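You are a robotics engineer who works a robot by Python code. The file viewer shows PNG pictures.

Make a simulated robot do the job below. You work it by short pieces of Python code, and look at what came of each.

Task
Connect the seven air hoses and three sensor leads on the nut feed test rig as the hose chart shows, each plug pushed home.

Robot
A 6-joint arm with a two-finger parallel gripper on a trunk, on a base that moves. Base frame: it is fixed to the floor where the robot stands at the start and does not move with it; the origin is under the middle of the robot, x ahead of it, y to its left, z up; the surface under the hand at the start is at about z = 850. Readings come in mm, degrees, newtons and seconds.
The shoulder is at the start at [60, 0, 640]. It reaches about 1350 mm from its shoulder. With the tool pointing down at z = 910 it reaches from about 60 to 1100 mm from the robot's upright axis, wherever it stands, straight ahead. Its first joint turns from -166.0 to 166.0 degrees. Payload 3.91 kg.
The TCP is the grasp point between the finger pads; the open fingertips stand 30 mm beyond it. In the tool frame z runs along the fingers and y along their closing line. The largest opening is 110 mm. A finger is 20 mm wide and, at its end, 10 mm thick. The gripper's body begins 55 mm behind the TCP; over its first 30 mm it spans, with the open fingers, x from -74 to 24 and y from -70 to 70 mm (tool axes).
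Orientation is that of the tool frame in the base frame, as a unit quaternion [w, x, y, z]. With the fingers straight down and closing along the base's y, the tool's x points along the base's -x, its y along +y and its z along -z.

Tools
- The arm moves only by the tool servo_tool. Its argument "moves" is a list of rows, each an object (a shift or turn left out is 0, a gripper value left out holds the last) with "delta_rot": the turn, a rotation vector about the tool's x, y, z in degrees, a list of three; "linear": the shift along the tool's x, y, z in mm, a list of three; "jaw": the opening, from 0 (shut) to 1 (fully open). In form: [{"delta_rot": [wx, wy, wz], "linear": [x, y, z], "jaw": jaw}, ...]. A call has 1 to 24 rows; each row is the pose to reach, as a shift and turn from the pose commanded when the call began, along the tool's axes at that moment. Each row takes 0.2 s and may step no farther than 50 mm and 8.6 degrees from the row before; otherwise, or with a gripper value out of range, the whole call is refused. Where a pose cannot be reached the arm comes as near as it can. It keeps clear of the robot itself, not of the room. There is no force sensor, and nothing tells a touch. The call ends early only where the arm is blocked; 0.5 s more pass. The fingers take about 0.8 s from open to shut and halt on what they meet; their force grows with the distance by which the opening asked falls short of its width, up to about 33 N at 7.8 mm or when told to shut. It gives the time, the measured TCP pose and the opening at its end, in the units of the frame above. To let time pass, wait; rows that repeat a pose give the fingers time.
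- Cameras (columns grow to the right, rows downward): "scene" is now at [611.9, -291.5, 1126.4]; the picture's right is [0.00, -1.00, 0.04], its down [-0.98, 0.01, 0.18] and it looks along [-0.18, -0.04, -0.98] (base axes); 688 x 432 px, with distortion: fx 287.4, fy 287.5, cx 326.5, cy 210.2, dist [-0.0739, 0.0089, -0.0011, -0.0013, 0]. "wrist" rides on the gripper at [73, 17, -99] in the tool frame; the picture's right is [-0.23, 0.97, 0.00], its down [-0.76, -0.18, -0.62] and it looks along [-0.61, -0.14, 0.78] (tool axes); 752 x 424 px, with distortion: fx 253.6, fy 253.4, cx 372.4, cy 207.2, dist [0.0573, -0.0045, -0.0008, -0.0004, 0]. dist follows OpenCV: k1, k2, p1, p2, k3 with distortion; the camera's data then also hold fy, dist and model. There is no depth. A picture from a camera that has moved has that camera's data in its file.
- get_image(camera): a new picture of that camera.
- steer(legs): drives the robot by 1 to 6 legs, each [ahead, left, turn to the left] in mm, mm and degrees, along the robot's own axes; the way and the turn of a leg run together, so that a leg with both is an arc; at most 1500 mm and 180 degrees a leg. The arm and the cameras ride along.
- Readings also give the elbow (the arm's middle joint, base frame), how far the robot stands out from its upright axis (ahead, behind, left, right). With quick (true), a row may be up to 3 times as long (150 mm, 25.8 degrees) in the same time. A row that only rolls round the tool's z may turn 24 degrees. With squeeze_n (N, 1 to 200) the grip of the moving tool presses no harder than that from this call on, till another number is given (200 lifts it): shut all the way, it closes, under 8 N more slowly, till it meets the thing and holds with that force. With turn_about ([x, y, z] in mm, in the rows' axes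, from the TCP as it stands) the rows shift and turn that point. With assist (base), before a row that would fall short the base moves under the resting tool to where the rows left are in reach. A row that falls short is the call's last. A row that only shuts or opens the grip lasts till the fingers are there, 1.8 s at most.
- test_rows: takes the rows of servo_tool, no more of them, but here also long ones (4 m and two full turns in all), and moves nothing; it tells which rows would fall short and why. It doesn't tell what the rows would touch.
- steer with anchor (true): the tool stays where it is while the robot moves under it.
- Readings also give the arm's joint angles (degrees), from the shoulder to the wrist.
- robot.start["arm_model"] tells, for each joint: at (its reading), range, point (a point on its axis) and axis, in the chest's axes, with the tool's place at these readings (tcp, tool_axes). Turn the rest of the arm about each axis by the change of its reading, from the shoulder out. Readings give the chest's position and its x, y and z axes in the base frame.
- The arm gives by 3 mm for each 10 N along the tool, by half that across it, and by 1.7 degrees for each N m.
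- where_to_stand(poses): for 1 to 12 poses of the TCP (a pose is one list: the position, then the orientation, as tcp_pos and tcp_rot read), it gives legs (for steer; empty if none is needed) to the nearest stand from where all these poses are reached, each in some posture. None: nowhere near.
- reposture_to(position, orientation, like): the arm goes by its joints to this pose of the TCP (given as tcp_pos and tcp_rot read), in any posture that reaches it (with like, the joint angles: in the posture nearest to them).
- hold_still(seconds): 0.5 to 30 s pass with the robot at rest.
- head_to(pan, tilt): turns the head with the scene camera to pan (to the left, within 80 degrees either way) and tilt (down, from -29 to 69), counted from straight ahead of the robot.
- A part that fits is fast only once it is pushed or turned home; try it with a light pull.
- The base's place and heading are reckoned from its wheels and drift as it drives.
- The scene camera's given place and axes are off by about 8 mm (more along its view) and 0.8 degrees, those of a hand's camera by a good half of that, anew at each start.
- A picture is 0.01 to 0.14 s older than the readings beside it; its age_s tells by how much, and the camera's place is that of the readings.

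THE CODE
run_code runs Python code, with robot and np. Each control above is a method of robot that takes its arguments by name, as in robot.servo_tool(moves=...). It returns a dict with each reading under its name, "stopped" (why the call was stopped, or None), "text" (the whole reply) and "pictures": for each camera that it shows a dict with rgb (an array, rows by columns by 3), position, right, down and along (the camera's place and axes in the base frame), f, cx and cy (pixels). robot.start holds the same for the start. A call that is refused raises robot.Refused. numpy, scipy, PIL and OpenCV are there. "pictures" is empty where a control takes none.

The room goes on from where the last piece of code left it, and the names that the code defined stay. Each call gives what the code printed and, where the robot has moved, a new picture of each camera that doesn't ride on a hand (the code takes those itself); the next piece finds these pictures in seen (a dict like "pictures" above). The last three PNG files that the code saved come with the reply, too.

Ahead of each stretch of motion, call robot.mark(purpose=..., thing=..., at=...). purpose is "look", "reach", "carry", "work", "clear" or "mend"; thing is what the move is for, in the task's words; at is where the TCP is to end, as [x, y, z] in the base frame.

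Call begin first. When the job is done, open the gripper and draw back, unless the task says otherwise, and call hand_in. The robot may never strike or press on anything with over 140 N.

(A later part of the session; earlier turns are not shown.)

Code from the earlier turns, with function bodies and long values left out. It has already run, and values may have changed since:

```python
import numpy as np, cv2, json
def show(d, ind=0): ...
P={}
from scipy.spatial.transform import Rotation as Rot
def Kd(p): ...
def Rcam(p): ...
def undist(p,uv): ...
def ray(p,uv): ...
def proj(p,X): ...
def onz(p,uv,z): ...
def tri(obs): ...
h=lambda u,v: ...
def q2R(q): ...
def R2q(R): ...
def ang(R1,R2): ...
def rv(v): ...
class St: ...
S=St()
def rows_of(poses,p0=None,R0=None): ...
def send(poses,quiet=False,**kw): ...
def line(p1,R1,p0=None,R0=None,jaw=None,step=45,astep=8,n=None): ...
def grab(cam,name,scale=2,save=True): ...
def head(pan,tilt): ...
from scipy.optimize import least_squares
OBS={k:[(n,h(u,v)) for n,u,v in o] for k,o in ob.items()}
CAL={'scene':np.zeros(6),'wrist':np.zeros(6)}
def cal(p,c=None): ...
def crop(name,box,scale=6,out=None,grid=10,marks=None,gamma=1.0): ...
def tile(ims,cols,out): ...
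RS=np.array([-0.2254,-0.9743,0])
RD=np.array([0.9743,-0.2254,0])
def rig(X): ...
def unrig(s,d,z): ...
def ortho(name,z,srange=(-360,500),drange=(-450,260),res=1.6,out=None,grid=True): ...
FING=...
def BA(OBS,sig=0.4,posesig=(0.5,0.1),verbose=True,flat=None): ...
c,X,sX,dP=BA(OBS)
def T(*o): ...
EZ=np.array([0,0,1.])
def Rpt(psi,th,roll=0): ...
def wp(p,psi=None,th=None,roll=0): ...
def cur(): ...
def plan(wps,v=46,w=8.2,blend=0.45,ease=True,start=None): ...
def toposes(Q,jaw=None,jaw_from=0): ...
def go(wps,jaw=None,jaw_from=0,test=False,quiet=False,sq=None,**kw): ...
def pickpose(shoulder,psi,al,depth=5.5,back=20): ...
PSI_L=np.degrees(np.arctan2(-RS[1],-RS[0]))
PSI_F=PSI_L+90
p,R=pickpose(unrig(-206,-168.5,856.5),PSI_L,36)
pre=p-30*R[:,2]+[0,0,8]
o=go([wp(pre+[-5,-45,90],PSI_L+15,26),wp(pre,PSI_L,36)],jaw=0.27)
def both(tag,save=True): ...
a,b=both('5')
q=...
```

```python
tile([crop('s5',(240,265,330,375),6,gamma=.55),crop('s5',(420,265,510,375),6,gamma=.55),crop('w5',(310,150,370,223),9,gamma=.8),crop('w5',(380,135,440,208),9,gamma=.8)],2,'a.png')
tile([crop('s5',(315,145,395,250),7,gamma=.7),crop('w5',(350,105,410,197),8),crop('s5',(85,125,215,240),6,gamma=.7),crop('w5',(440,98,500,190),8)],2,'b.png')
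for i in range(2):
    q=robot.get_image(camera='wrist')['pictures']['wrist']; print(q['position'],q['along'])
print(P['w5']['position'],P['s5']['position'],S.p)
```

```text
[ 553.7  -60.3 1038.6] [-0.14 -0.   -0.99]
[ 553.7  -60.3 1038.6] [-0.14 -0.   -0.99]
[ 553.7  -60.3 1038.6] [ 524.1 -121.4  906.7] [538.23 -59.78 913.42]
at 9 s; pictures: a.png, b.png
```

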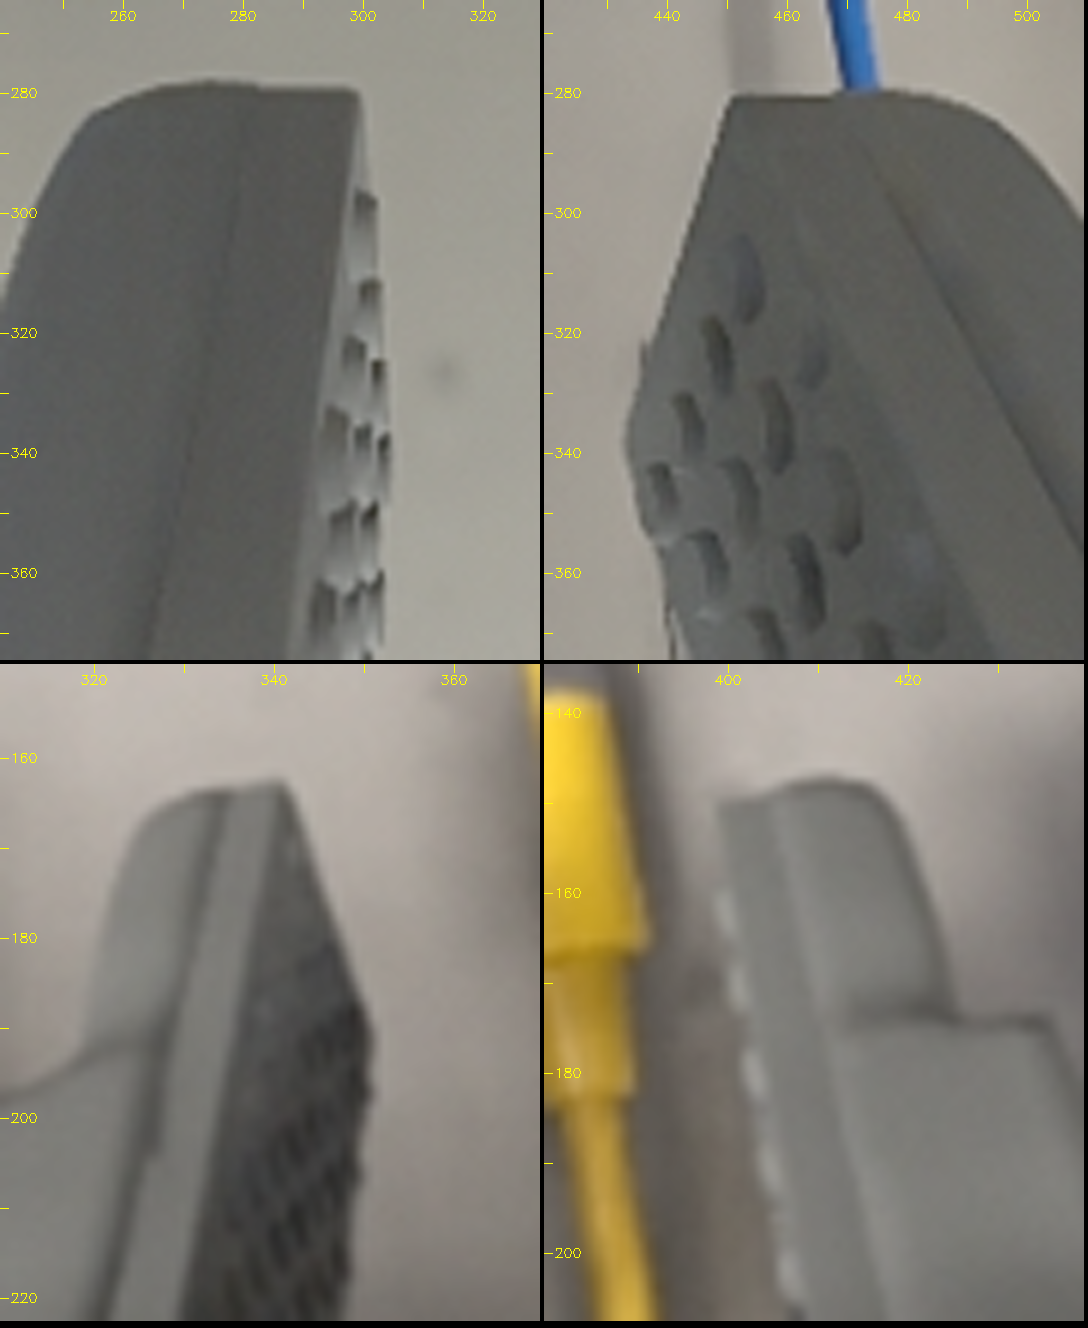

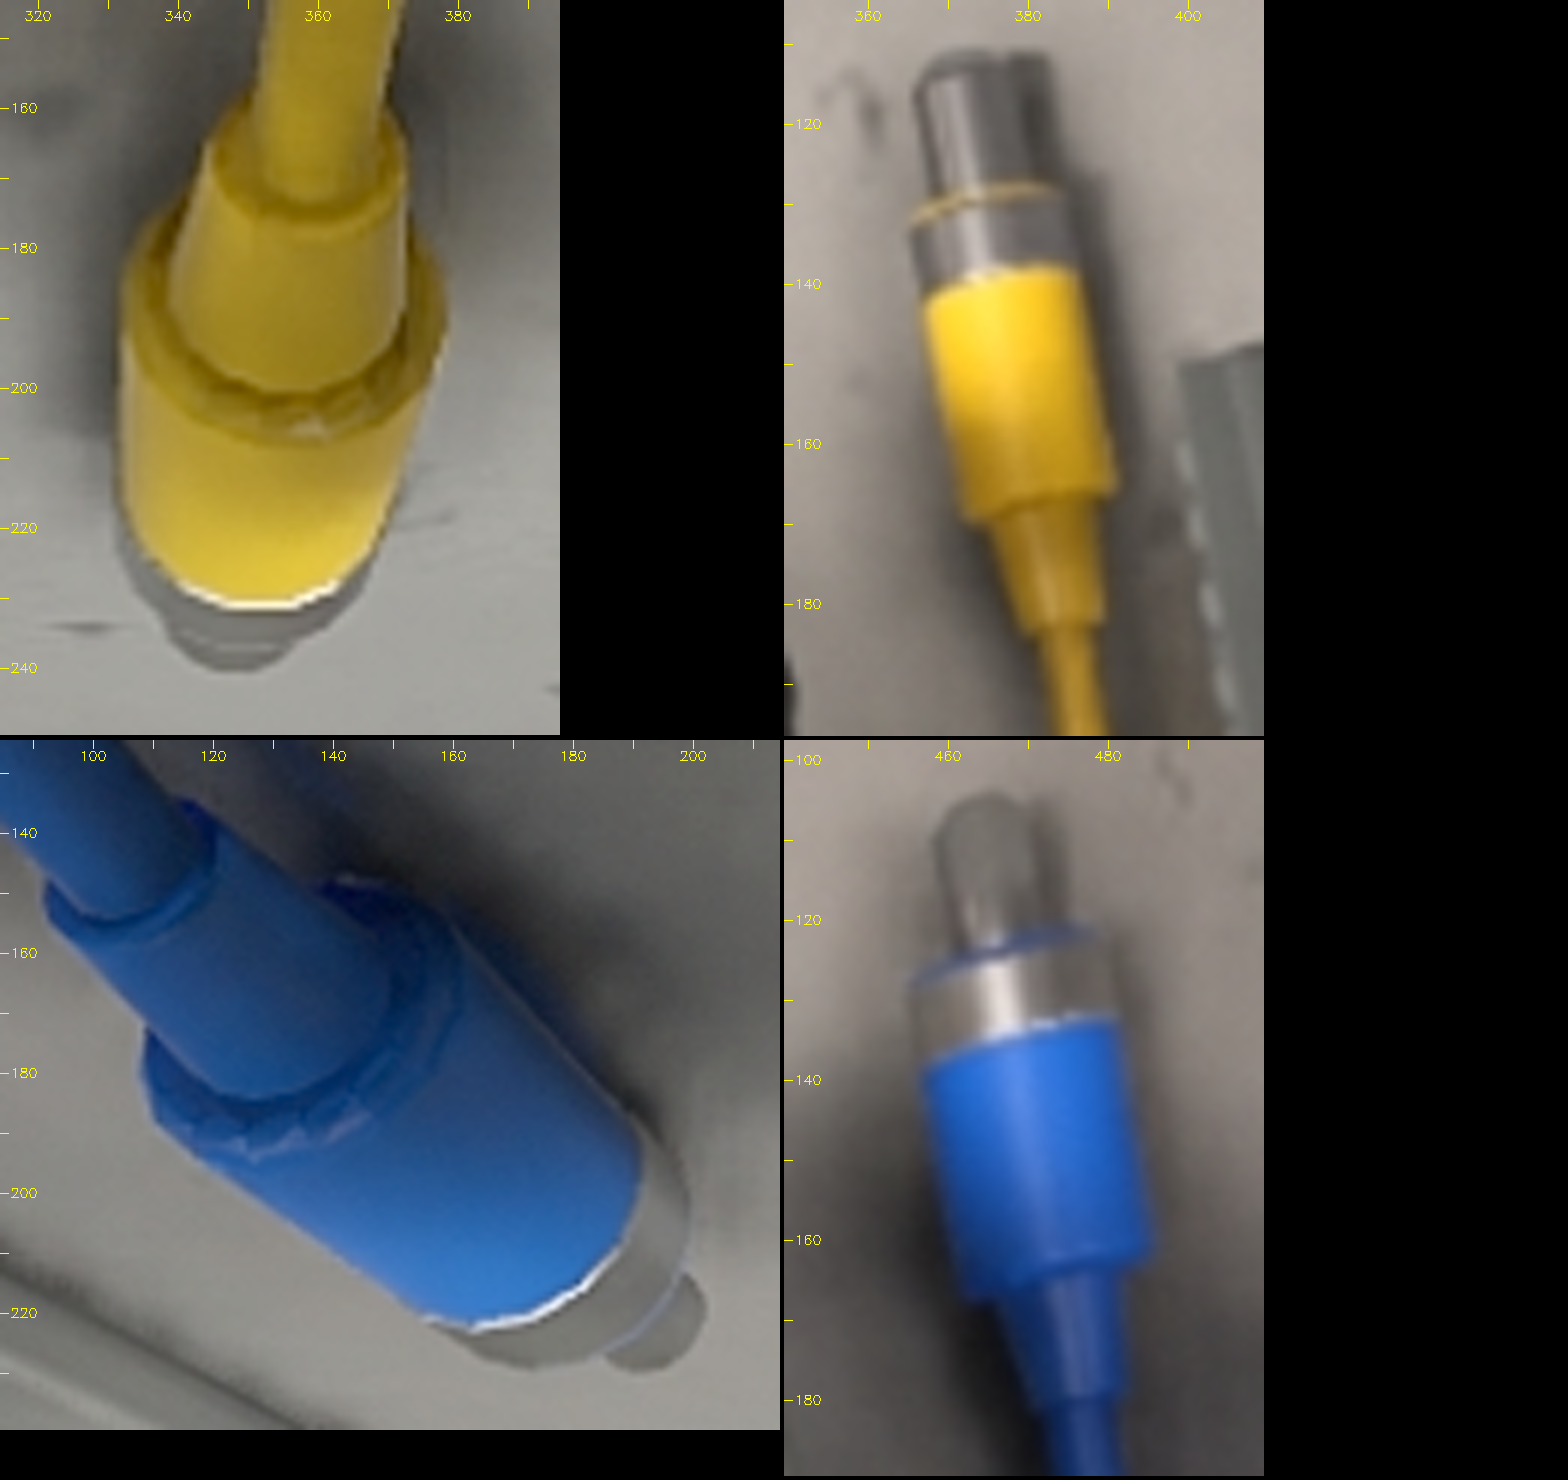

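```python
def nomcam(n):
    p=P[n]; return p['R'].T@(p['position']-p['tcp']), p['R'].T@Rcam(p)
NOM={'wrist':(np.array([74.05,17.1,-99.2]),Rot.from_matrix([nomcam(n)[1] for n in ['w0','w1','w2','w5']]).mean().as_matrix()),
     'scene':(np.array([-57.3,-0.2,-30.5]),np.array([[0,-1,0],[np.cos(np.pi/6),0,-.5],[.5,0,np.cos(np.pi/6)]]).T)}
def toolpose(n):
    "tool pose as implied by the picture's own camera reading"
    p=P[n]; t,Rc=NOM[p['cam']]; R=Rcam(p)@Rc.T; return np.array(p['position'])-R@t,R
for n in ['w0','w1','w2','s4','w5','s5']:
    t,R=toolpose(n); print(n,t,P[n]['tcp'],np.degrees(Rot.from_matrix(P[n]['R'].T@R).as_rotvec()))
STOP={'s0':'A','w0':'A','s1':'A','s2':'B','w2':'B','s3':'B','s4':'B','s5':'C','w5':'C'}
SP={'A':toolpose('w0'),'B':((toolpose('w2')[0]+toolpose('s4')[0])/2,toolpose('w2')[1]),'C':((toolpose('w5')[0]+toolpose('s5')[0])/2,toolpose('w5')[1])}
FREE=['s0','s1','s2','s3']
FING={'s4':[((-1,1),(115.5,275.5)),((1,1),(145.5,332.5)),((-1,-1),(626,277.5)),((1,-1),(585.5,333.5))],
      'w2':[((1,-1),(272.5,177)),((-1,-1),(287,202.5)),((1,1),(478,133.5)),((-1,1),(477.5,167))],
      's5':[((-1,1),(299.3,279.7)),((1,1),(304,336)),((-1,-1),(451,280.3)),((1,-1),(433,337))],
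      'w5':[((1,-1),(341,162.5)),((-1,-1),(351,190)),((1,1),(398.7,149.7))]}
def mkcam(n,pos,R):
    p=P[n]; return {'position':pos,'right':R[:,0],'down':R[:,1],'along':R[:,2],'f':p['f'],'fy':p['fy'],'cx':p['cx'],'cy':p['cy'],'dist':p['dist'],'rgb':p['rgb']}
def tcam(n,c=None):
    cam=P[n]['cam']; c=CAL[cam] if c is None else c
    if n in FREE:
        t0,R0=SP[STOP[n]]; t,R=R0.T@(P[n]['position']-t0),R0.T@Rcam(P[n])
    else: t,R=NOM[cam]
    return mkcam(n,t+R@c[:3],R@rv(c[3:]))
def wcam(n,c=None,dp=None,pose=None):
    q=tcam(n,c); t0,R0=SP[STOP[n]] if pose is None else pose
    if dp is not None: t0=t0+dp[:3]; R0=rv(dp[3:])@R0
    return mkcam(n,t0+R0@q['position'],R0@np.array([q['right'],q['down'],q['along']]).T)
# label corners and marks for stop C
def mk(l): return [(n,h(u,v)) for n,u,v in l]
OBS['LB_tl']=mk([('s0',35,111),('s1',135,668),('s3',307,398),('s4',271,124),('w5',1251,52)])
OBS['LB_tr']=mk([('s0',228,149),('s1',293,723),('s3',422,428),('s4',404,148),('w5',1294,368),('w2',985,65)])
OBS['LB_br']=mk([('s0',222,209),('s1',270,780),('s3',412,459),('s4',396,187),('w5',1198,381),('w2',972,98)])
OBS['LB_bl']=mk([('s0',29,169),('s1',108,719),('s3',290,427),('s4',261,160),('w5',1154,77),('s5',159,477),('w2',1096,86)])
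OBS['y4b']=[('s5',np.array([355.3,189.5])),('w5',np.array([381.3,167.9]))]
OBS['y4r']=[('s5',np.array([358.5,166.3])),('w5',np.array([384.5,183.2]))]
OBS['b2b']=[('s5',np.array([135,170.5])),('w5',np.array([473.8,165.1]))]
OBS['b2r']=[('s5',np.array([106.5,146])),('w5',np.array([476.9,180.3]))]
OBS['tabFL']=mk([('w5',195,131),('s5',1237,524)])
OBS['scrL'].append(('s5',h(291,541)))
def BA2(OBS,sig=0.4,verbose=True):
    keys=list(OBS); names=sorted({n for o in OBS.values() for n,_ in o}); stops=sorted({STOP[n] for n in names})
    X0=np.array([tri([(wcam(n),uv) for n,uv in OBS[k]])[0] for k in keys])
    per={n:([i for i,k in enumerate(keys) for m,_ in OBS[k] if m==n],np.array([uv for k in keys for m,uv in OBS[k] if m==n])) for n in names}
    i1=15; i2=i1+6*len(stops); i3=i2+6*len(FREE)
    def res(x,split=False):
        cs={'scene':x[:6],'wrist':x[6:12]}; d=x[i1:i2].reshape(-1,6); f=x[i2:i3].reshape(-1,6); X=x[i3:].reshape(-1,3)
        out=[]
        for n in names:
            c_=cs[P[n]['cam']]+(f[FREE.index(n)] if n in FREE else 0)
            q=wcam(n,c_,d[stops.index(STOP[n])]); idx,uv=per[n]
            out.append(((proj(q,X[idx])-uv)/sig).ravel())
        for n,l in FING.items():
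            T_=np.array([[a*x[12],b*(P[n]['gap']/2+x[14]),x[13]] for (a,b),_ in l])
            out.append(((proj(tcam(n,cs[P[n]['cam']]),T_)-np.array([uv for _,uv in l]))/0.7).ravel())
        if split: return out
        out+=[x[:3]/10,x[3:6]/0.8,x[6:9]/5,x[9:12]/0.5,(d[:,:3]/0.8).ravel(),(d[:,3:]/0.2).ravel(),(f[:,:3]/0.7).ravel(),(f[:,3:]/0.1).ravel(),[(x[12]-9.7)/0.5,(x[13]-29.6)/0.5,(x[14]-0.3)/0.4]]
        return np.concatenate(out)
    x0=np.concatenate([CAL['scene'],CAL['wrist'],[9.6,29.5,0.3],np.zeros(i3-i1),X0.ravel()])
    s=least_squares(res,x0,loss='soft_l1',f_scale=2)
    x=s.x; sd=np.sqrt(np.diag(np.linalg.inv(s.jac.T@s.jac))); X=x[i3:].reshape(-1,3)
    if verbose:
        print('scene',x[:6],sd[:6]); print('wrist',x[6:12],sd[6:12]); print('finger',x[12:15],sd[12:15])
        o_=res(x,True)
        print({n:round(float(np.sqrt(np.mean(o**2))*sig),2) for n,o in zip(names,o_)})
        for n,o in zip(names,o_):
            e=np.linalg.norm(o.reshape(-1,2),axis=1)*sig
            for i,ee in zip(per[n][0],e):
                if ee>1.3: print('  big',n,keys[i],round(ee,1))
        for j,s_ in enumerate(stops): print(s_,x[i1+6*j:i1+6*j+6])
        for o in o_[len(names):]: print('fing',o*.7)
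    return {'scene':x[:6],'wrist':x[6:12]},{k:X[i] for i,k in enumerate(keys)},{s_:x[i1+6*j:i1+6*j+6] for j,s_ in enumerate(stops)}
c,X,dS=BA2(OBS); CAL.update(c)
for k in X: print(k,X[k],rig(X[k]))
```

```text
w0 [ 519.79 -287.08 1099.03] [ 519.8 -287.1 1099. ] [ 0.03 -0.01 -0.06]
w1 [ 519.89 -287.1  1098.74] [ 519.9 -287.  1098.8] [ 0.1   0.04 -0.06]
w2 [ 469.69 -279.1  1151.93] [ 470.3 -278.7 1150.7] [-0.14  0.01  0.12]
s4 [ 469.54 -279.19 1150.33] [ 469.5 -279.3 1150.3] [-0.19 -0.03  0.  ]
w5 [536.74 -58.55 914.8 ] [537.3 -60.3 915.6] [ 0.02 -0.05 -0.  ]
s5 [538.69 -58.75 915.41] [537.3 -60.3 915.6] [-0.03 -0.08  0.02]
scene [-9.73 -3.26 17.02 -0.26 -0.83 -0.47] [0.13 0.26 0.37 0.15 0.08 0.06]
wrist [-0.74 -0.48  6.21  0.05  0.2  -0.12] [0.25 0.52 0.45 0.15 0.07 0.08]
finger [ 9.52 29.44  0.91] [0.08 0.43 0.1 ]
{'s0': 0.6, 's1': 0.25, 's2': 0.25, 's3': 0.48, 's4': 0.28, 's5': 0.89, 'w0': 0.45, 'w2': 4.22, 'w5': 0.56}
  big s0 redR 2.9
  big s3 LB_tr 2.4
  big s5 scrL 3.1
  big w0 LOUT 1.6
  big w2 scrL 1.5
  big w2 b1R 1.8
  big w2 LB_tr 18.1
  big w2 LB_br 17.5
  big w2 LB_bl 17.8
  big w5 LB_br 1.6
A [ 0.56  0.15  0.74  0.11  0.07 -0.14]
B [-0.32 -0.43 -0.28  0.08 -0.16  0.07]
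C [-0.22  0.26 -0.41 -0.18  0.06 -0.02]
fing [-0.12 -0.65 -0.84 -1.1  -0.78 -0.06  0.06 -0.39]
fing [-0.06 -0.71  0.16  0.09  0.2  -0.33 -0.57 -0.85]
fing [ 0.74  0.12 -0.06  1.32  0.4   0.2   0.01  0.73]
fing [ 0.2  -0.15 -0.13  0.53 -0.32  0.69]
1A [ 715.01 -262.11  897.57] [ -1.54  49.33 897.57]
2A [ 703.73 -310.84  897.8 ] [ 48.47  49.33 897.8 ]
3A [ 692.62 -359.58  897.58] [ 98.47  49.49 897.58]
1B [ 668.36 -251.34  897.2 ] [ -1.53   1.45 897.2 ]
2B [ 656.9  -300.18  897.2 ] [ 48.64   1.29 897.2 ]
3B [ 645.63 -348.75  897.46] [ 98.5    1.26 897.46]
P [ 655.83 -416.93  897.64] [162.63  26.57 897.64]
LIN [ 712.73 -144.29  897.51] [-115.82   20.56  897.51]
LSW [729.24 -74.13 903.22] [-187.91   20.82  903.22]
LOUT [745.57  -3.1  895.97] [-260.79   20.72  895.97]
CIN [ 622.86 -532.02  898.19] [282.19  20.39 898.19]
CSW [ 607.26 -601.98  903.49] [353.88  20.95 903.49]
COUT [ 590.51 -667.1   900.23] [421.09  19.32 900.23]
X1 [ 792.18 -305.53  898.93] [ 23.36 134.31 898.93]
X2 [ 779.4  -364.24  897.53] [ 83.44 135.09 897.53]
X3 [ 764.77 -422.09  898.92] [143.11 133.87 898.92]
GIN [ 810.79 -166.6   897.2 ] [-116.19  121.12  897.2 ]
GSW [828.54 -95.49 901.43] [-189.47  122.39  901.43]
GOUT [844.54 -26.35 895.89] [-260.44  122.39  895.89]
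AIR [ 725.67 -589.52  897.86] [315.04 133.51 897.86]
scrL [686.19  32.13 859.28] [-281.73  -45.07  859.28]
scrR [ 522.37 -676.12  861.55] [445.24 -45.04 861.55]
redL [ 494.71 -157.16  858.53] [ -54.15 -188.96  858.53]
redR [ 394.18 -600.96  863.66] [ 400.91 -186.88  863.66]
b1L [ 612.89 -133.77  856.95] [-103.57  -79.09  856.95]
b1R [ 508.85 -583.22  861.2 ] [357.78 -79.15 861.2 ]
LB_tl [700.85 -22.35 857.41] [-231.96  -18.51  857.41]
LB_tr [ 681.45 -109.93  857.59] [-142.25  -17.67  857.59]
LB_br [ 658.19 -105.3   857.4 ] [-141.52  -41.37  857.4 ]
LB_bl [677.79 -17.26 857.87] [-231.72  -42.12  857.87]
y4b [544.92 -37.58 857.3 ] [-181.97 -167.    857.3 ]
y4r [542.59 -47.98 856.4 ] [-171.32 -166.92  856.4 ]
b2b [599.9  -60.4  857.35] [-172.13 -108.28  857.35]
b2r [598.35 -70.54 857.  ] [-161.9  -107.51  857.  ]
tabFL [377.36 120.26 850.09] [-297.99 -365.82  850.09]
at 9 s; pictures: none, as the robot has not moved
```

```python
for k,uv in [('LB_tl',(1096,86)),('LB_tr',(972,98)),('LB_br',(988,65)),('LB_bl',(1110,53))]:
    OBS[k]=[o for o in OBS[k] if o[0]!='w2']+mk([('w2',*uv)])
OBS['scrL']=[o for o in OBS['scrL'] if o[0]!='s5']; OBS['LB_tr']=[o for o in OBS['LB_tr'] if o[0]!='s3']
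for k in ['redR','b1R','redL','b1L']: OBS.pop(k)
c,X,dS=BA2(OBS); CAL.update(c)
for k in ['1A','P','LOUT','COUT','X1','X2','X3','AIR','GOUT','scrL','scrR','y4b','y4r','b2b','b2r','tabFL']: print(k,X[k],rig(X[k]))
# ---- plug model: segments (a0,r0,a1,r1), a from the shoulder toward the tip
def plugmodel(d):
    rb,Lb,rp,Lp,ch,rr0,rr1,Lr,Lc=[d[k] for k in ['rb','Lb','rp','Lp','ch','rr0','rr1','Lr','Lc']]
    return [(Lp,rp-ch,Lp-ch*d.get('cl',1),rp),(Lp-ch*d.get('cl',1),rp,0,rp),(0,rb+.15,-Lc,rb+.15),(-Lc,rb,-Lb,rb),(-Lb,rr0,-Lb-Lr,rr1)]
DIM={'y':dict(rb=6.5,Lb=26,rp=4.25,Lp=12,ch=1.0,rr0=4.8,rr1=3.3,Lr=10.5,Lc=6.7),
     'a':dict(rb=8,Lb=27,rp=4,Lp=12,ch=1.8,rr0=5.3,rr1=3.8,Lr=10.5,Lc=7)}
def basis(t):
    t=t/np.linalg.norm(t); u=np.cross([0,1,0],t) if abs(t[1])<0.95 else np.cross([1,0,0],t); u/=np.linalg.norm(u); return t,u,np.cross(t,u)
def edge_samples(camp,sh,t,d):
    "list of (kind,seg,param) samples: fixed so that points can be recomputed"
    L=[]
    for i in range(5):
        if i==0: continue
        for sgn in (-1,1):
            for f in np.linspace(0.08,0.92,{1:8,2:4,3:14,4:8}[i]): L.append((0,i,sgn,f))
    for i,e in [(0,0),(2,0),(3,0),(3,1),(4,1)]:
        for ph in np.linspace(0,2*np.pi,36,endpoint=False): L.append((1,i,e,ph))
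    return np.array(L)
def edge_points(camp,sh,t,d,L):
    M=np.array(plugmodel(d)); t,u,v=basis(t); seg=M[L[:,1].astype(int)]
    lin=L[:,0]==0; f=np.where(lin,L[:,3],L[:,2])
    a=seg[:,0]+(seg[:,2]-seg[:,0])*f; r=seg[:,1]+(seg[:,3]-seg[:,1])*f
    k=(seg[:,3]-seg[:,1])/(seg[:,2]-seg[:,0])
    w=camp-sh; wa=w@t; wu,wv=w@u,w@v; rho=np.hypot(wu,wv); ph0=np.arctan2(wv,wu)
    cs=(r+k*(wa-a))/rho
    ph=np.where(lin,ph0+L[:,2]*np.arccos(np.clip(cs,-1,1)),L[:,3])
    n=np.cos(ph)[:,None]*u+np.sin(ph)[:,None]*v
    Pt=sh+a[:,None]*t+r[:,None]*n
    Tg=np.where(lin[:,None],t+k[:,None]*n,np.cross(t,n))
    return Pt,Tg,~(lin&(np.abs(cs)>=1))
def visible(camp,Pt,sh,t,d,gap,frame=None):
    M=plugmodel(d); t=t/np.linalg.norm(t); D=camp-Pt; D/=np.linalg.norm(D,axis=1)[:,None]
    Q=Pt[:,None]+D[:,None]*np.arange(0.7,60,0.7)[None,:,None]
    a=(Q-sh)@t; rr=np.linalg.norm(Q-sh-a[...,None]*t,axis=-1); occ=np.zeros(Q.shape[:2],bool)
    for a0,r0,a1,r1 in M: occ|=(a<a0-.1)&(a>a1+.1)&(rr<r0+(r1-r0)*(a-a0)/(a1-a0)-0.25)
    occ|=(a<M[-1][2])&(a>M[-1][2]-25)&(rr<M[-1][3]-1)
    if gap is not None:
        occ|=(np.abs(Q[...,0])<10.6)&(Q[...,2]<30.6)&(np.abs(Q[...,1])>gap/2-0.3)&(np.abs(Q[...,1])<gap/2+14)
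    return ~occ.any(1)
from scipy.ndimage import map_coordinates, gaussian_filter
def prep(rgb):
    lab=cv2.cvtColor((rgb/255.).astype(np.float32)**0.8,cv2.COLOR_RGB2Lab); return gaussian_filter(lab,(0.6,0.6,0))
def edge_search(img,uv,nrm,k):
    s=np.arange(-k-1,k+1.01,0.25); Q=uv[:,None]+nrm[:,None]*s[None,:,None]
    V=np.stack([map_coordinates(img[...,c],[Q[...,1],Q[...,0]],order=1,mode='nearest') for c in range(3)],-1)
    G=np.linalg.norm(V[:,8:]-V[:,:-8],axis=-1)/2; s=s[4:-4]
    G=gaussian_filter(G,(0,1.5)); pk=np.zeros_like(G,bool); pk[:,1:-1]=(G[:,1:-1]>=G[:,2:])&(G[:,1:-1]>=G[:,:-2])
    sc=np.where(pk,np.sqrt(G)*np.exp(-0.5*(s/(0.7*k))**2),0); j=sc.argmax(1); g=G[np.arange(len(G)),j]
    return s[j],np.where(sc.max(1)>0,np.clip((g-1.0)/4,0,1),0)
def fitplug(names,sh,t,d,free=(),ks=(4,3,2.5,2,1.5,1.5),prior=None,inhand=False,verbose=True):
    cams=[tcam(n) for n in names]; imgs=[prep(P[n]['rgb']) for n in names]; d=dict(d); sh=np.array(sh,float); t=np.array(t,float); t/=np.linalg.norm(t)
    for k in ks:
        obs=[]
        for n,q,im in zip(names,cams,imgs):
            L=edge_samples(q['position'],sh,t,d); Pt,Tg,ok=edge_points(q['position'],sh,t,d,L)
            ok&=visible(q['position'],Pt,sh,t,d,P[n]['gap']+(2 if inhand else 0))
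            uv=proj(q,Pt); tg=proj(q,Pt+0.2*Tg)-uv; ln=np.linalg.norm(tg,axis=1); tg/=ln[:,None]+1e-9; nr=np.stack([-tg[:,1],tg[:,0]],1)
            ok&=(uv[:,0]>3)&(uv[:,1]>3)&(uv[:,0]<im.shape[1]-4)&(uv[:,1]<im.shape[0]-4)
            kk=k*(1.8 if P[n]['cam']=='scene' else 1)
            off,w=edge_search(im,uv[ok],nr[ok],round(kk*2)/2)
            obs.append((q,L[ok],uv[ok]+nr[ok]*off[:,None],nr[ok],w/(0.9 if P[n]['cam']=='scene' else 0.5)))
        _,u,v=basis(t)
        def un(x):
            dd=dict(d)
            for i,f in enumerate(free): dd[f]=d[f]+x[5+i]
            tt=t+x[3]*u/20+x[4]*v/20; return sh+x[:3],tt/np.linalg.norm(tt),dd
        def res(x):
            s2,t2,dd=un(x); out=[]
            for q,L,tgt,nr,w in obs: out.append(((proj(q,edge_points(q['position'],s2,t2,dd,L)[0])-tgt)*nr).sum(1)*w)
            out.append(x*0.5)
            if prior: out.append(prior(s2,t2))
            return np.concatenate(out)
        r_=least_squares(res,np.zeros(5+len(free)),loss='cauchy',f_scale=1.2); sh,t,d=un(r_.x)
    if verbose: print('fit sh',sh,'t',np.round(t,3).tolist(),'pitch %.1f yaw %.1f'%(np.degrees(np.arctan2(t[2],t[0])),np.degrees(np.arcsin(t[1]))),'med %.2f'%np.median(np.abs(r_.fun)),{f:round(float(d[f]),2) for f in free})
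    return sh,t,d
def overlay(n,sh,t,d,extra=None,size=520,inhand=False,gamma=.7,pad=8):
    q=tcam(n); L=edge_samples(q['position'],sh,t,d); Pt,Tg,ok=edge_points(q['position'],sh,t,d,L); ok&=visible(q['position'],Pt,sh,t,d,P[n]['gap']+(2 if inhand else 0))
    uvall=proj(q,Pt); marks=[(u,v,(0,255,0)) for u,v in uvall[ok]]
    if extra is not None:
        e=proj(q,extra); marks+=[(u,v,(255,0,255)) for u,v in e]; uvall=np.vstack([uvall,e])
    H,W=q['rgb'].shape[:2]; lo=uvall.min(0)-pad; hi=uvall.max(0)+pad; c_=(lo+hi)/2; r=min(max(hi-lo)/2,200)
    x0=int(np.clip(c_[0]-r,0,W-2*r)); y0=int(np.clip(c_[1]-r,0,H-2*r))
    return crop(n,(x0,y0,int(x0+2*r),int(y0+2*r)),size/(2*r),marks=marks,gamma=gamma,grid=0 if r>70 else 10)
t0,R0=SP['C']; t0=t0+dS['C'][:3]; tt=R0.T@(-RS); ims=[]
for key,bk in [('y',X['y4b']),('a',X['b2b'])]:
    sh,t,d=fitplug(['s5','w5'],R0.T@(bk-t0)+DIM[key]['Lb']*tt,tt,DIM[key],free=['rb','Lb','rp','Lp','rr0','rr1','Lr','Lc'],ks=(3,2.5,2,2,1.5,1.5,1.5))
    print(rig(t0+R0@sh),R0@t); DIM[key]=d; ims+=[overlay(n,sh,t,d) for n in ['s5','w5']]
    if key=='y': fit0=(sh,t)
tile(ims,2,'a.png')
```

```text
scene [-9.73 -3.36 17.01 -0.33 -0.83 -0.49] [0.13 0.26 0.37 0.15 0.08 0.06]
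wrist [-0.56 -0.48  6.38  0.09  0.15 -0.11] [0.25 0.52 0.45 0.15 0.07 0.08]
finger [ 9.53 29.45  0.92] [0.08 0.43 0.1 ]
{'s0': 0.28, 's1': 0.19, 's2': 0.24, 's3': 0.31, 's4': 0.25, 's5': 0.19, 'w0': 0.35, 'w2': 0.64, 'w5': 0.5}
  big s3 LB_br 1.3
  big w0 LOUT 1.6
  big w2 LB_tl 3.9
A [ 0.58  0.51  0.8   0.1   0.06 -0.22]
B [-0.08 -0.36 -0.33  0.05 -0.16  0.01]
C [-0.49 -0.13 -0.41 -0.04  0.    0.05]
fing [-0.07 -0.69 -0.74 -1.19 -0.86  0.01 -0.13 -0.38]
fing [-0.26 -0.52  0.01  0.32  0.23 -0.29 -0.51 -0.72]
fing [ 0.69  0.12 -0.11  1.26  0.39  0.23 -0.05  0.7 ]
fing [ 0.02 -0.01 -0.25  0.74 -0.4   0.79]
1A [ 715.08 -262.41  897.14] [ -1.27  49.47 897.14]
P [ 655.74 -417.27  897.34] [162.99  26.56 897.34]
LOUT [745.76  -3.67 895.7 ] [-260.28   21.04  895.7 ]
COUT [ 590.08 -667.77  899.94] [421.84  19.05 899.94]
X1 [ 792.25 -305.95  898.39] [ 23.75 134.47 898.39]
X2 [ 779.44 -364.72  896.95] [ 83.9  135.23 896.95]
X3 [ 764.73 -422.63  898.37] [143.64 133.96 898.37]
AIR [ 725.38 -590.09  897.53] [315.67 133.36 897.53]
GOUT [844.62 -27.04 895.55] [-259.79  122.63  895.55]
scrL [687.12  33.   857.27] [-282.79  -44.36  857.27]
scrR [ 521.75 -676.46  861.49] [445.72 -45.57 861.49]
y4b [544.7  -37.72 857.3 ] [-181.79 -167.18  857.3 ]
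y4r [542.39 -48.11 856.35] [-171.14 -167.09  856.35]
b2b [599.75 -60.52 857.38] [-171.98 -108.4   857.38]
b2r [598.21 -70.68 856.99] [-161.73 -107.62  856.99]
tabFL [376.9  119.92 850.43] [-297.55 -366.2   850.43]
fit sh [ 5.44  2.36 75.21] t [0.824, -0.005, 0.566] pitch 34.5 yaw -0.3 med 0.44 {'rb': 6.57, 'Lb': 25.76, 'rp': 4.43, 'Lp': 11.48, 'rr0': 4.97, 'rr1': 3.44, 'Lr': 10.79, 'Lc': 7.49}
[-207.97 -167.38  856.86] [0.22 0.98 0.02]
fit sh [-2.43 61.37 69.19] t [0.813, -0.014, 0.581] pitch 35.6 yaw -0.8 med 0.28 {'rb': 7.32, 'Lb': 26.76, 'rp': 3.63, 'Lp': 12.43, 'rr0': 4.74, 'rr1': 3.54, 'Lr': 9.91, 'Lc': 7.7}
[-198.19 -108.35  857.23] [0.21 0.98 0.  ]
at 9 s; pictures: a.png
```

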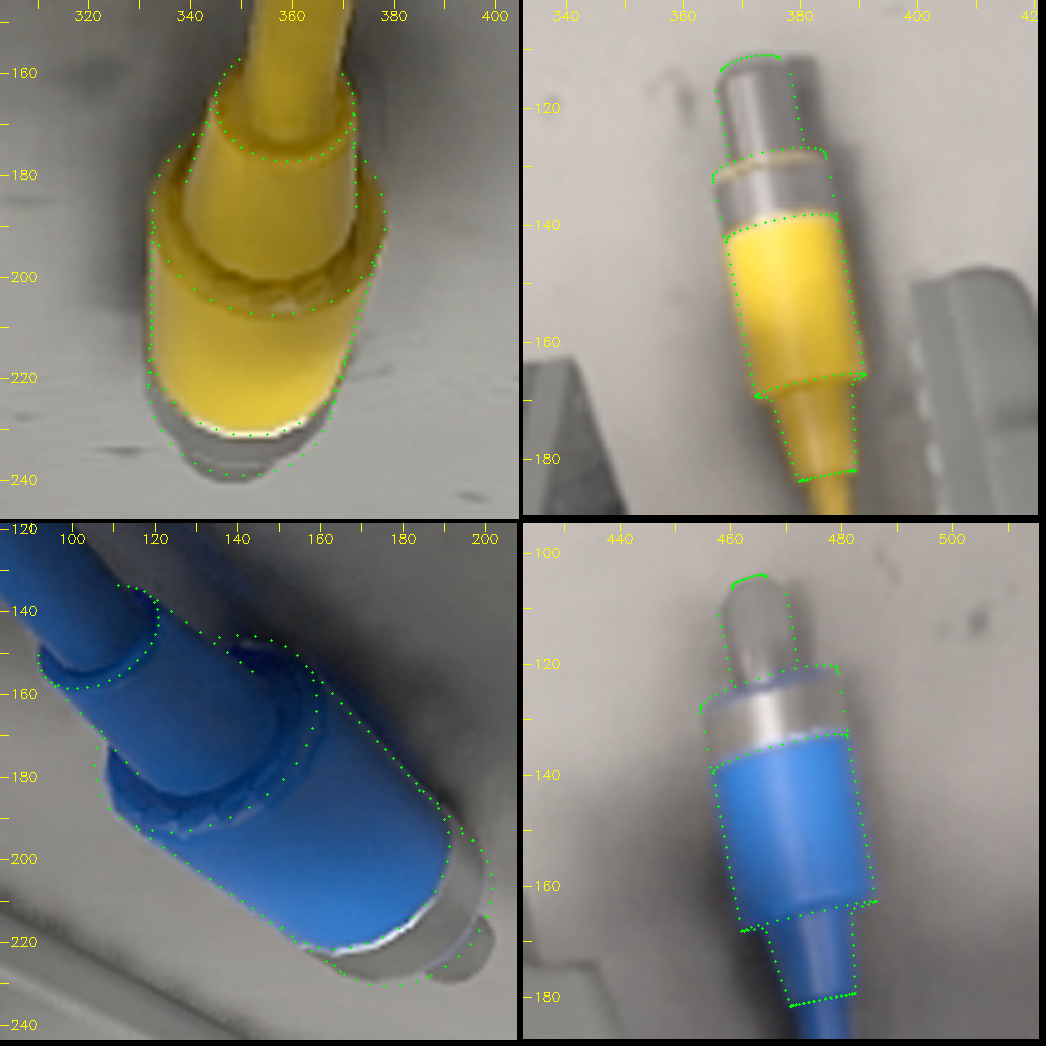

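```python
def plugmodel(d):
    rb,Lb,rp,Lp,ch,rr0,rr1,Lr,Lc=[d[k] for k in ['rb','Lb','rp','Lp','ch','rr0','rr1','Lr','Lc']]
    return [(Lp,rp-ch,Lp-ch*d.get('cl',1),rp),(Lp-ch*d.get('cl',1),rp,-0.7,rp),(-0.7,rb+.15,-Lc,rb+.15),(-Lc,rb,-Lb+0.3,rb),(-Lb+0.3,rr0,-Lb-Lr,rr1)]
DIM['y']=dict(rb=6.5,Lb=26,rp=4.4,Lp=11.7,ch=0.8,rr0=4.9,rr1=3.35,Lr=10.5,Lc=7.2)
DIM['a']=dict(rb=7.3,Lb=26,rp=3.7,Lp=12.3,ch=1.6,rr0=5.0,rr1=3.6,Lr=10.2,Lc=7.2)
NS=[5]
def snap(save=False):
    NS[0]+=1; tag=str(NS[0]); a,b=both(tag,save=save)
    t1,R1=toolpose('s'+tag); t2,R2=toolpose('w'+tag)
    SP[tag]=((t1+t2+np.array(S.last['tcp_pos']))/3,R2); STOP['s'+tag]=STOP['w'+tag]=tag
    for q in (a,b): q['cmd']=(S.p.copy(),S.R.copy())
    print('snap',tag,'pose-cmd: scene',t1-S.p,'wrist',t2-S.p,'tcp',np.array(S.last['tcp_pos'])-S.p,'rot',np.degrees(Rot.from_matrix(R2@S.R.T).as_rotvec()),'stands',S.last['stands out'])
    return ['s'+tag,'w'+tag]
def grasp_target(sh,t,kind,al=36,back=21,clear=0.8):
    shw=S.p+S.R@sh; tw=S.R@t; psi=np.degrees(np.arctan2(tw[1],tw[0])); psi=S.psi+(psi-S.psi+180)%360-180
    p,R=pickpose(shw,psi,al,depth=DIM[kind]['rb']-clear,back=back); return p,psi
sh,t,_=fitplug(['s5','w5'],*fit0,DIM['y'])
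p,psi=grasp_target(sh,t,'y'); print(p,psi)
shw=S.p+S.R@sh; tw=S.R@t
o=go([wp(p+[0,0,7]-5*Rpt(psi,36)[:,2],psi,36),wp(p,psi,36)],v=14,jaw=0.24)
N=snap()
sh,t,_=fitplug(N,S.R.T@(shw-S.p),S.R.T@tw,DIM['y']); print('predicted',S.R.T@(shw-S.p))
tile([overlay(n,sh,t,DIM['y'],size=640,pad=25) for n in N],2,'a.png')
```

```text
fit sh [ 5.28  2.35 75.12] t [0.822, -0.006, 0.569] pitch 34.7 yaw -0.3 med 0.49 {}
[544.71 -42.92 880.19] 77.29068894471533
t 11.2 tcp [543.  -42.2 882.2] err [-1.71  0.72  2.01] ang 0.32 gap 26.6 J [19.2, -8.0, 0.0, 122.3, 37.3, 74.0, 70.4] stopped None
snap 6 pose-cmd: scene [-1.07  1.96  2.57] wrist [-2.36  1.11  2.66] tcp [-1.71  0.72  2.01] rot [-0.31  0.15 -0.22] stands [595.0, 305.0, 305.0, 305.0]
fit sh [ 8.97  1.58 37.93] t [0.808, 0.018, 0.589] pitch 36.1 yaw 1.0 med 0.37 {}
predicted [10.34 -0.   37.73]
at 11 s; pictures: scene, a.png
```

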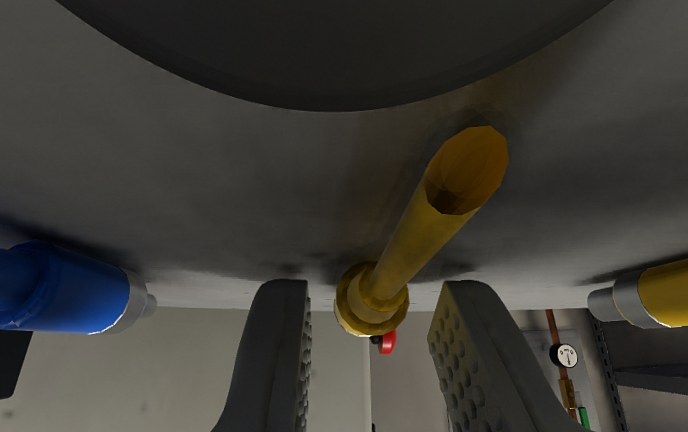

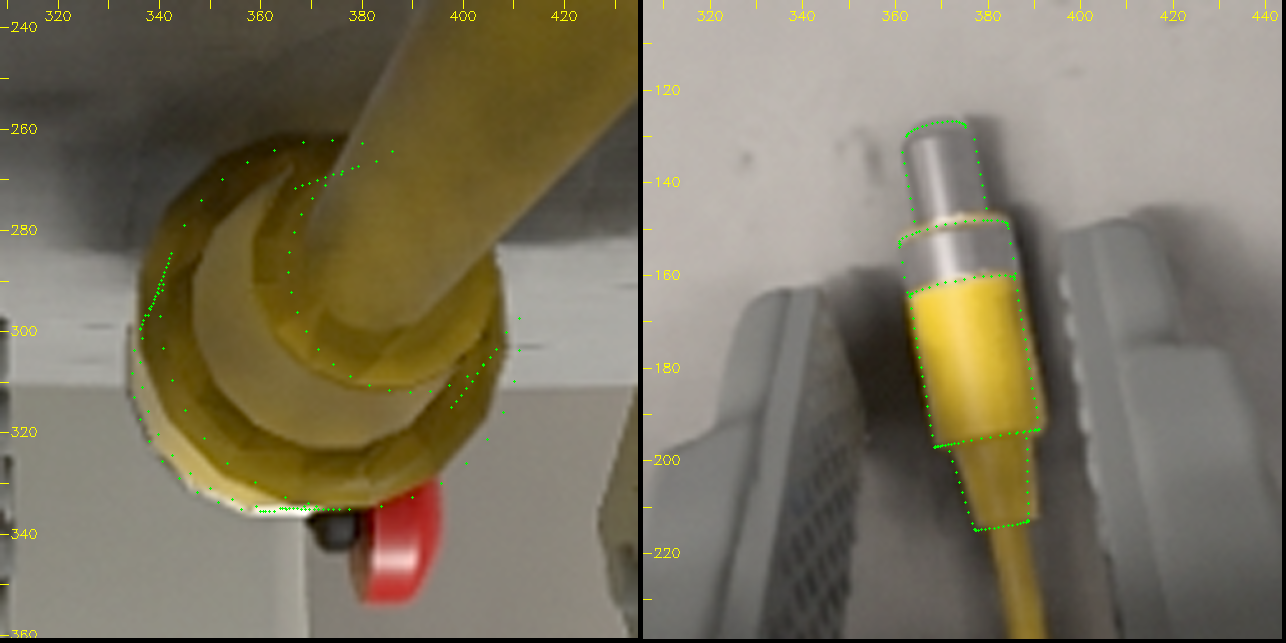

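```python
p2=S.p+S.R@np.array([0,1.3,0])+[0,0,-1.0]
o=send([(p2,S.R,0.2),(p2,S.R,0.0)])
N=snap()
sh,t,_=fitplug(N,[10,0,37.7],[0.81,0,0.588],DIM['y'],inhand=True)
tile([overlay(n,sh,t,DIM['y'],size=640,pad=25,inhand=True) for n in N],2,'a.png')
```

```text
t 11.9 tcp [544.2 -41.9 880.8] err [-1.78  1.31  1.61] ang 0.39 gap 12.0 J [19.2, -7.7, 0.0, 122.2, 37.3, 74.0, 70.4] stopped None
snap 7 pose-cmd: scene [-0.53  1.64  2.79] wrist [-2.61  1.24  0.58] tcp [-1.78  1.31  1.61] rot [-0.17  0.19 -0.3 ] stands [597.0, 305.0, 305.0, 305.0]
fit sh [ 9.46  0.14 37.42] t [0.809, -0.003, 0.587] pitch 36.0 yaw -0.2 med 0.51 {}
at 12 s; pictures: scene, a.png
```

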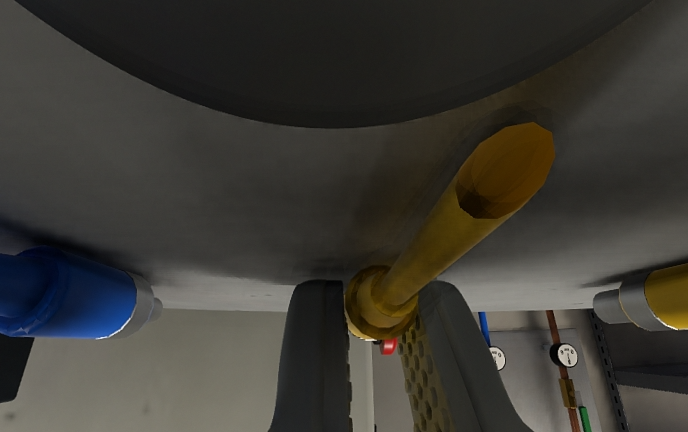

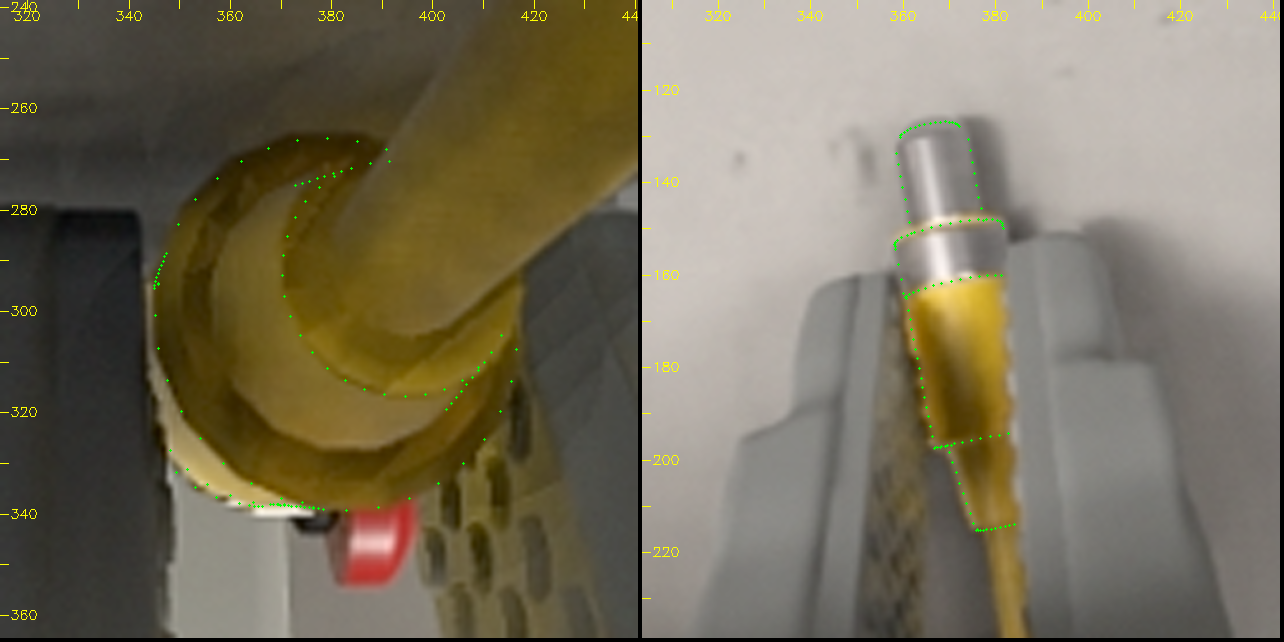

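```python
SOCK={k:X[k].copy() for k in ['1A','2A','3A','1B','2B','3B','P','LIN','LSW','LOUT','CIN','CSW','COUT','X1','X2','X3','GIN','GSW','GOUT','AIR']}
S.sh,S.t,S.kind=sh,t,'y'
BIAS=np.array([-1.5,1.0,1.6])   # real minus commanded
def ins_pose(sock,psi,hgt):
    "TCP that puts the plug's tip hgt above the socket's face"
    th=np.degrees(np.arctan2(S.t[2],S.t[0]))-90; R=Rpt(psi,th)
    tip=S.sh+S.t*DIM[S.kind]['Lp']
    return SOCK[sock]+[0,0,hgt]-R@tip-BIAS,th
ph,th=ins_pose('X3',PSI_F,18); print(ph,th)
W=[wp(S.p+[0,0,60]+15*RS,S.psi,32),wp(unrig(-20,-70,1060),120,-5),wp(ph+[0,0,70]-25*RD,PSI_F-4,th+4),wp(ph,PSI_F,th)]
go(W,test=True)
robot.mark(purpose='carry', thing='yellow sensor lead, first plug to X3', at=[float(x) for x in ph])
o=go(W)
N=snap(save=True)
```

```text
[ 742.12 -418.16  956.1 ] -54.028279732984515
18 rows; every row is in reach
t 16.7 tcp [ 742.2 -418.3  958.2] err [ 0.08 -0.14  2.1 ] ang 0.23 gap 12.0 J [36.1, 6.2, 0.0, 103.7, 46.9, 25.6, -57.8] stopped None
snap 8 pose-cmd: scene [0.15 1.8  1.1 ] wrist [1.73 0.77 2.64] tcp [ 0.08 -0.14  2.1 ] rot [-0.02 -0.03 -0.11] stands [775.0, 305.0, 305.0, 464.0]
at 17 s; pictures: scene, s8.png, w8.png
```

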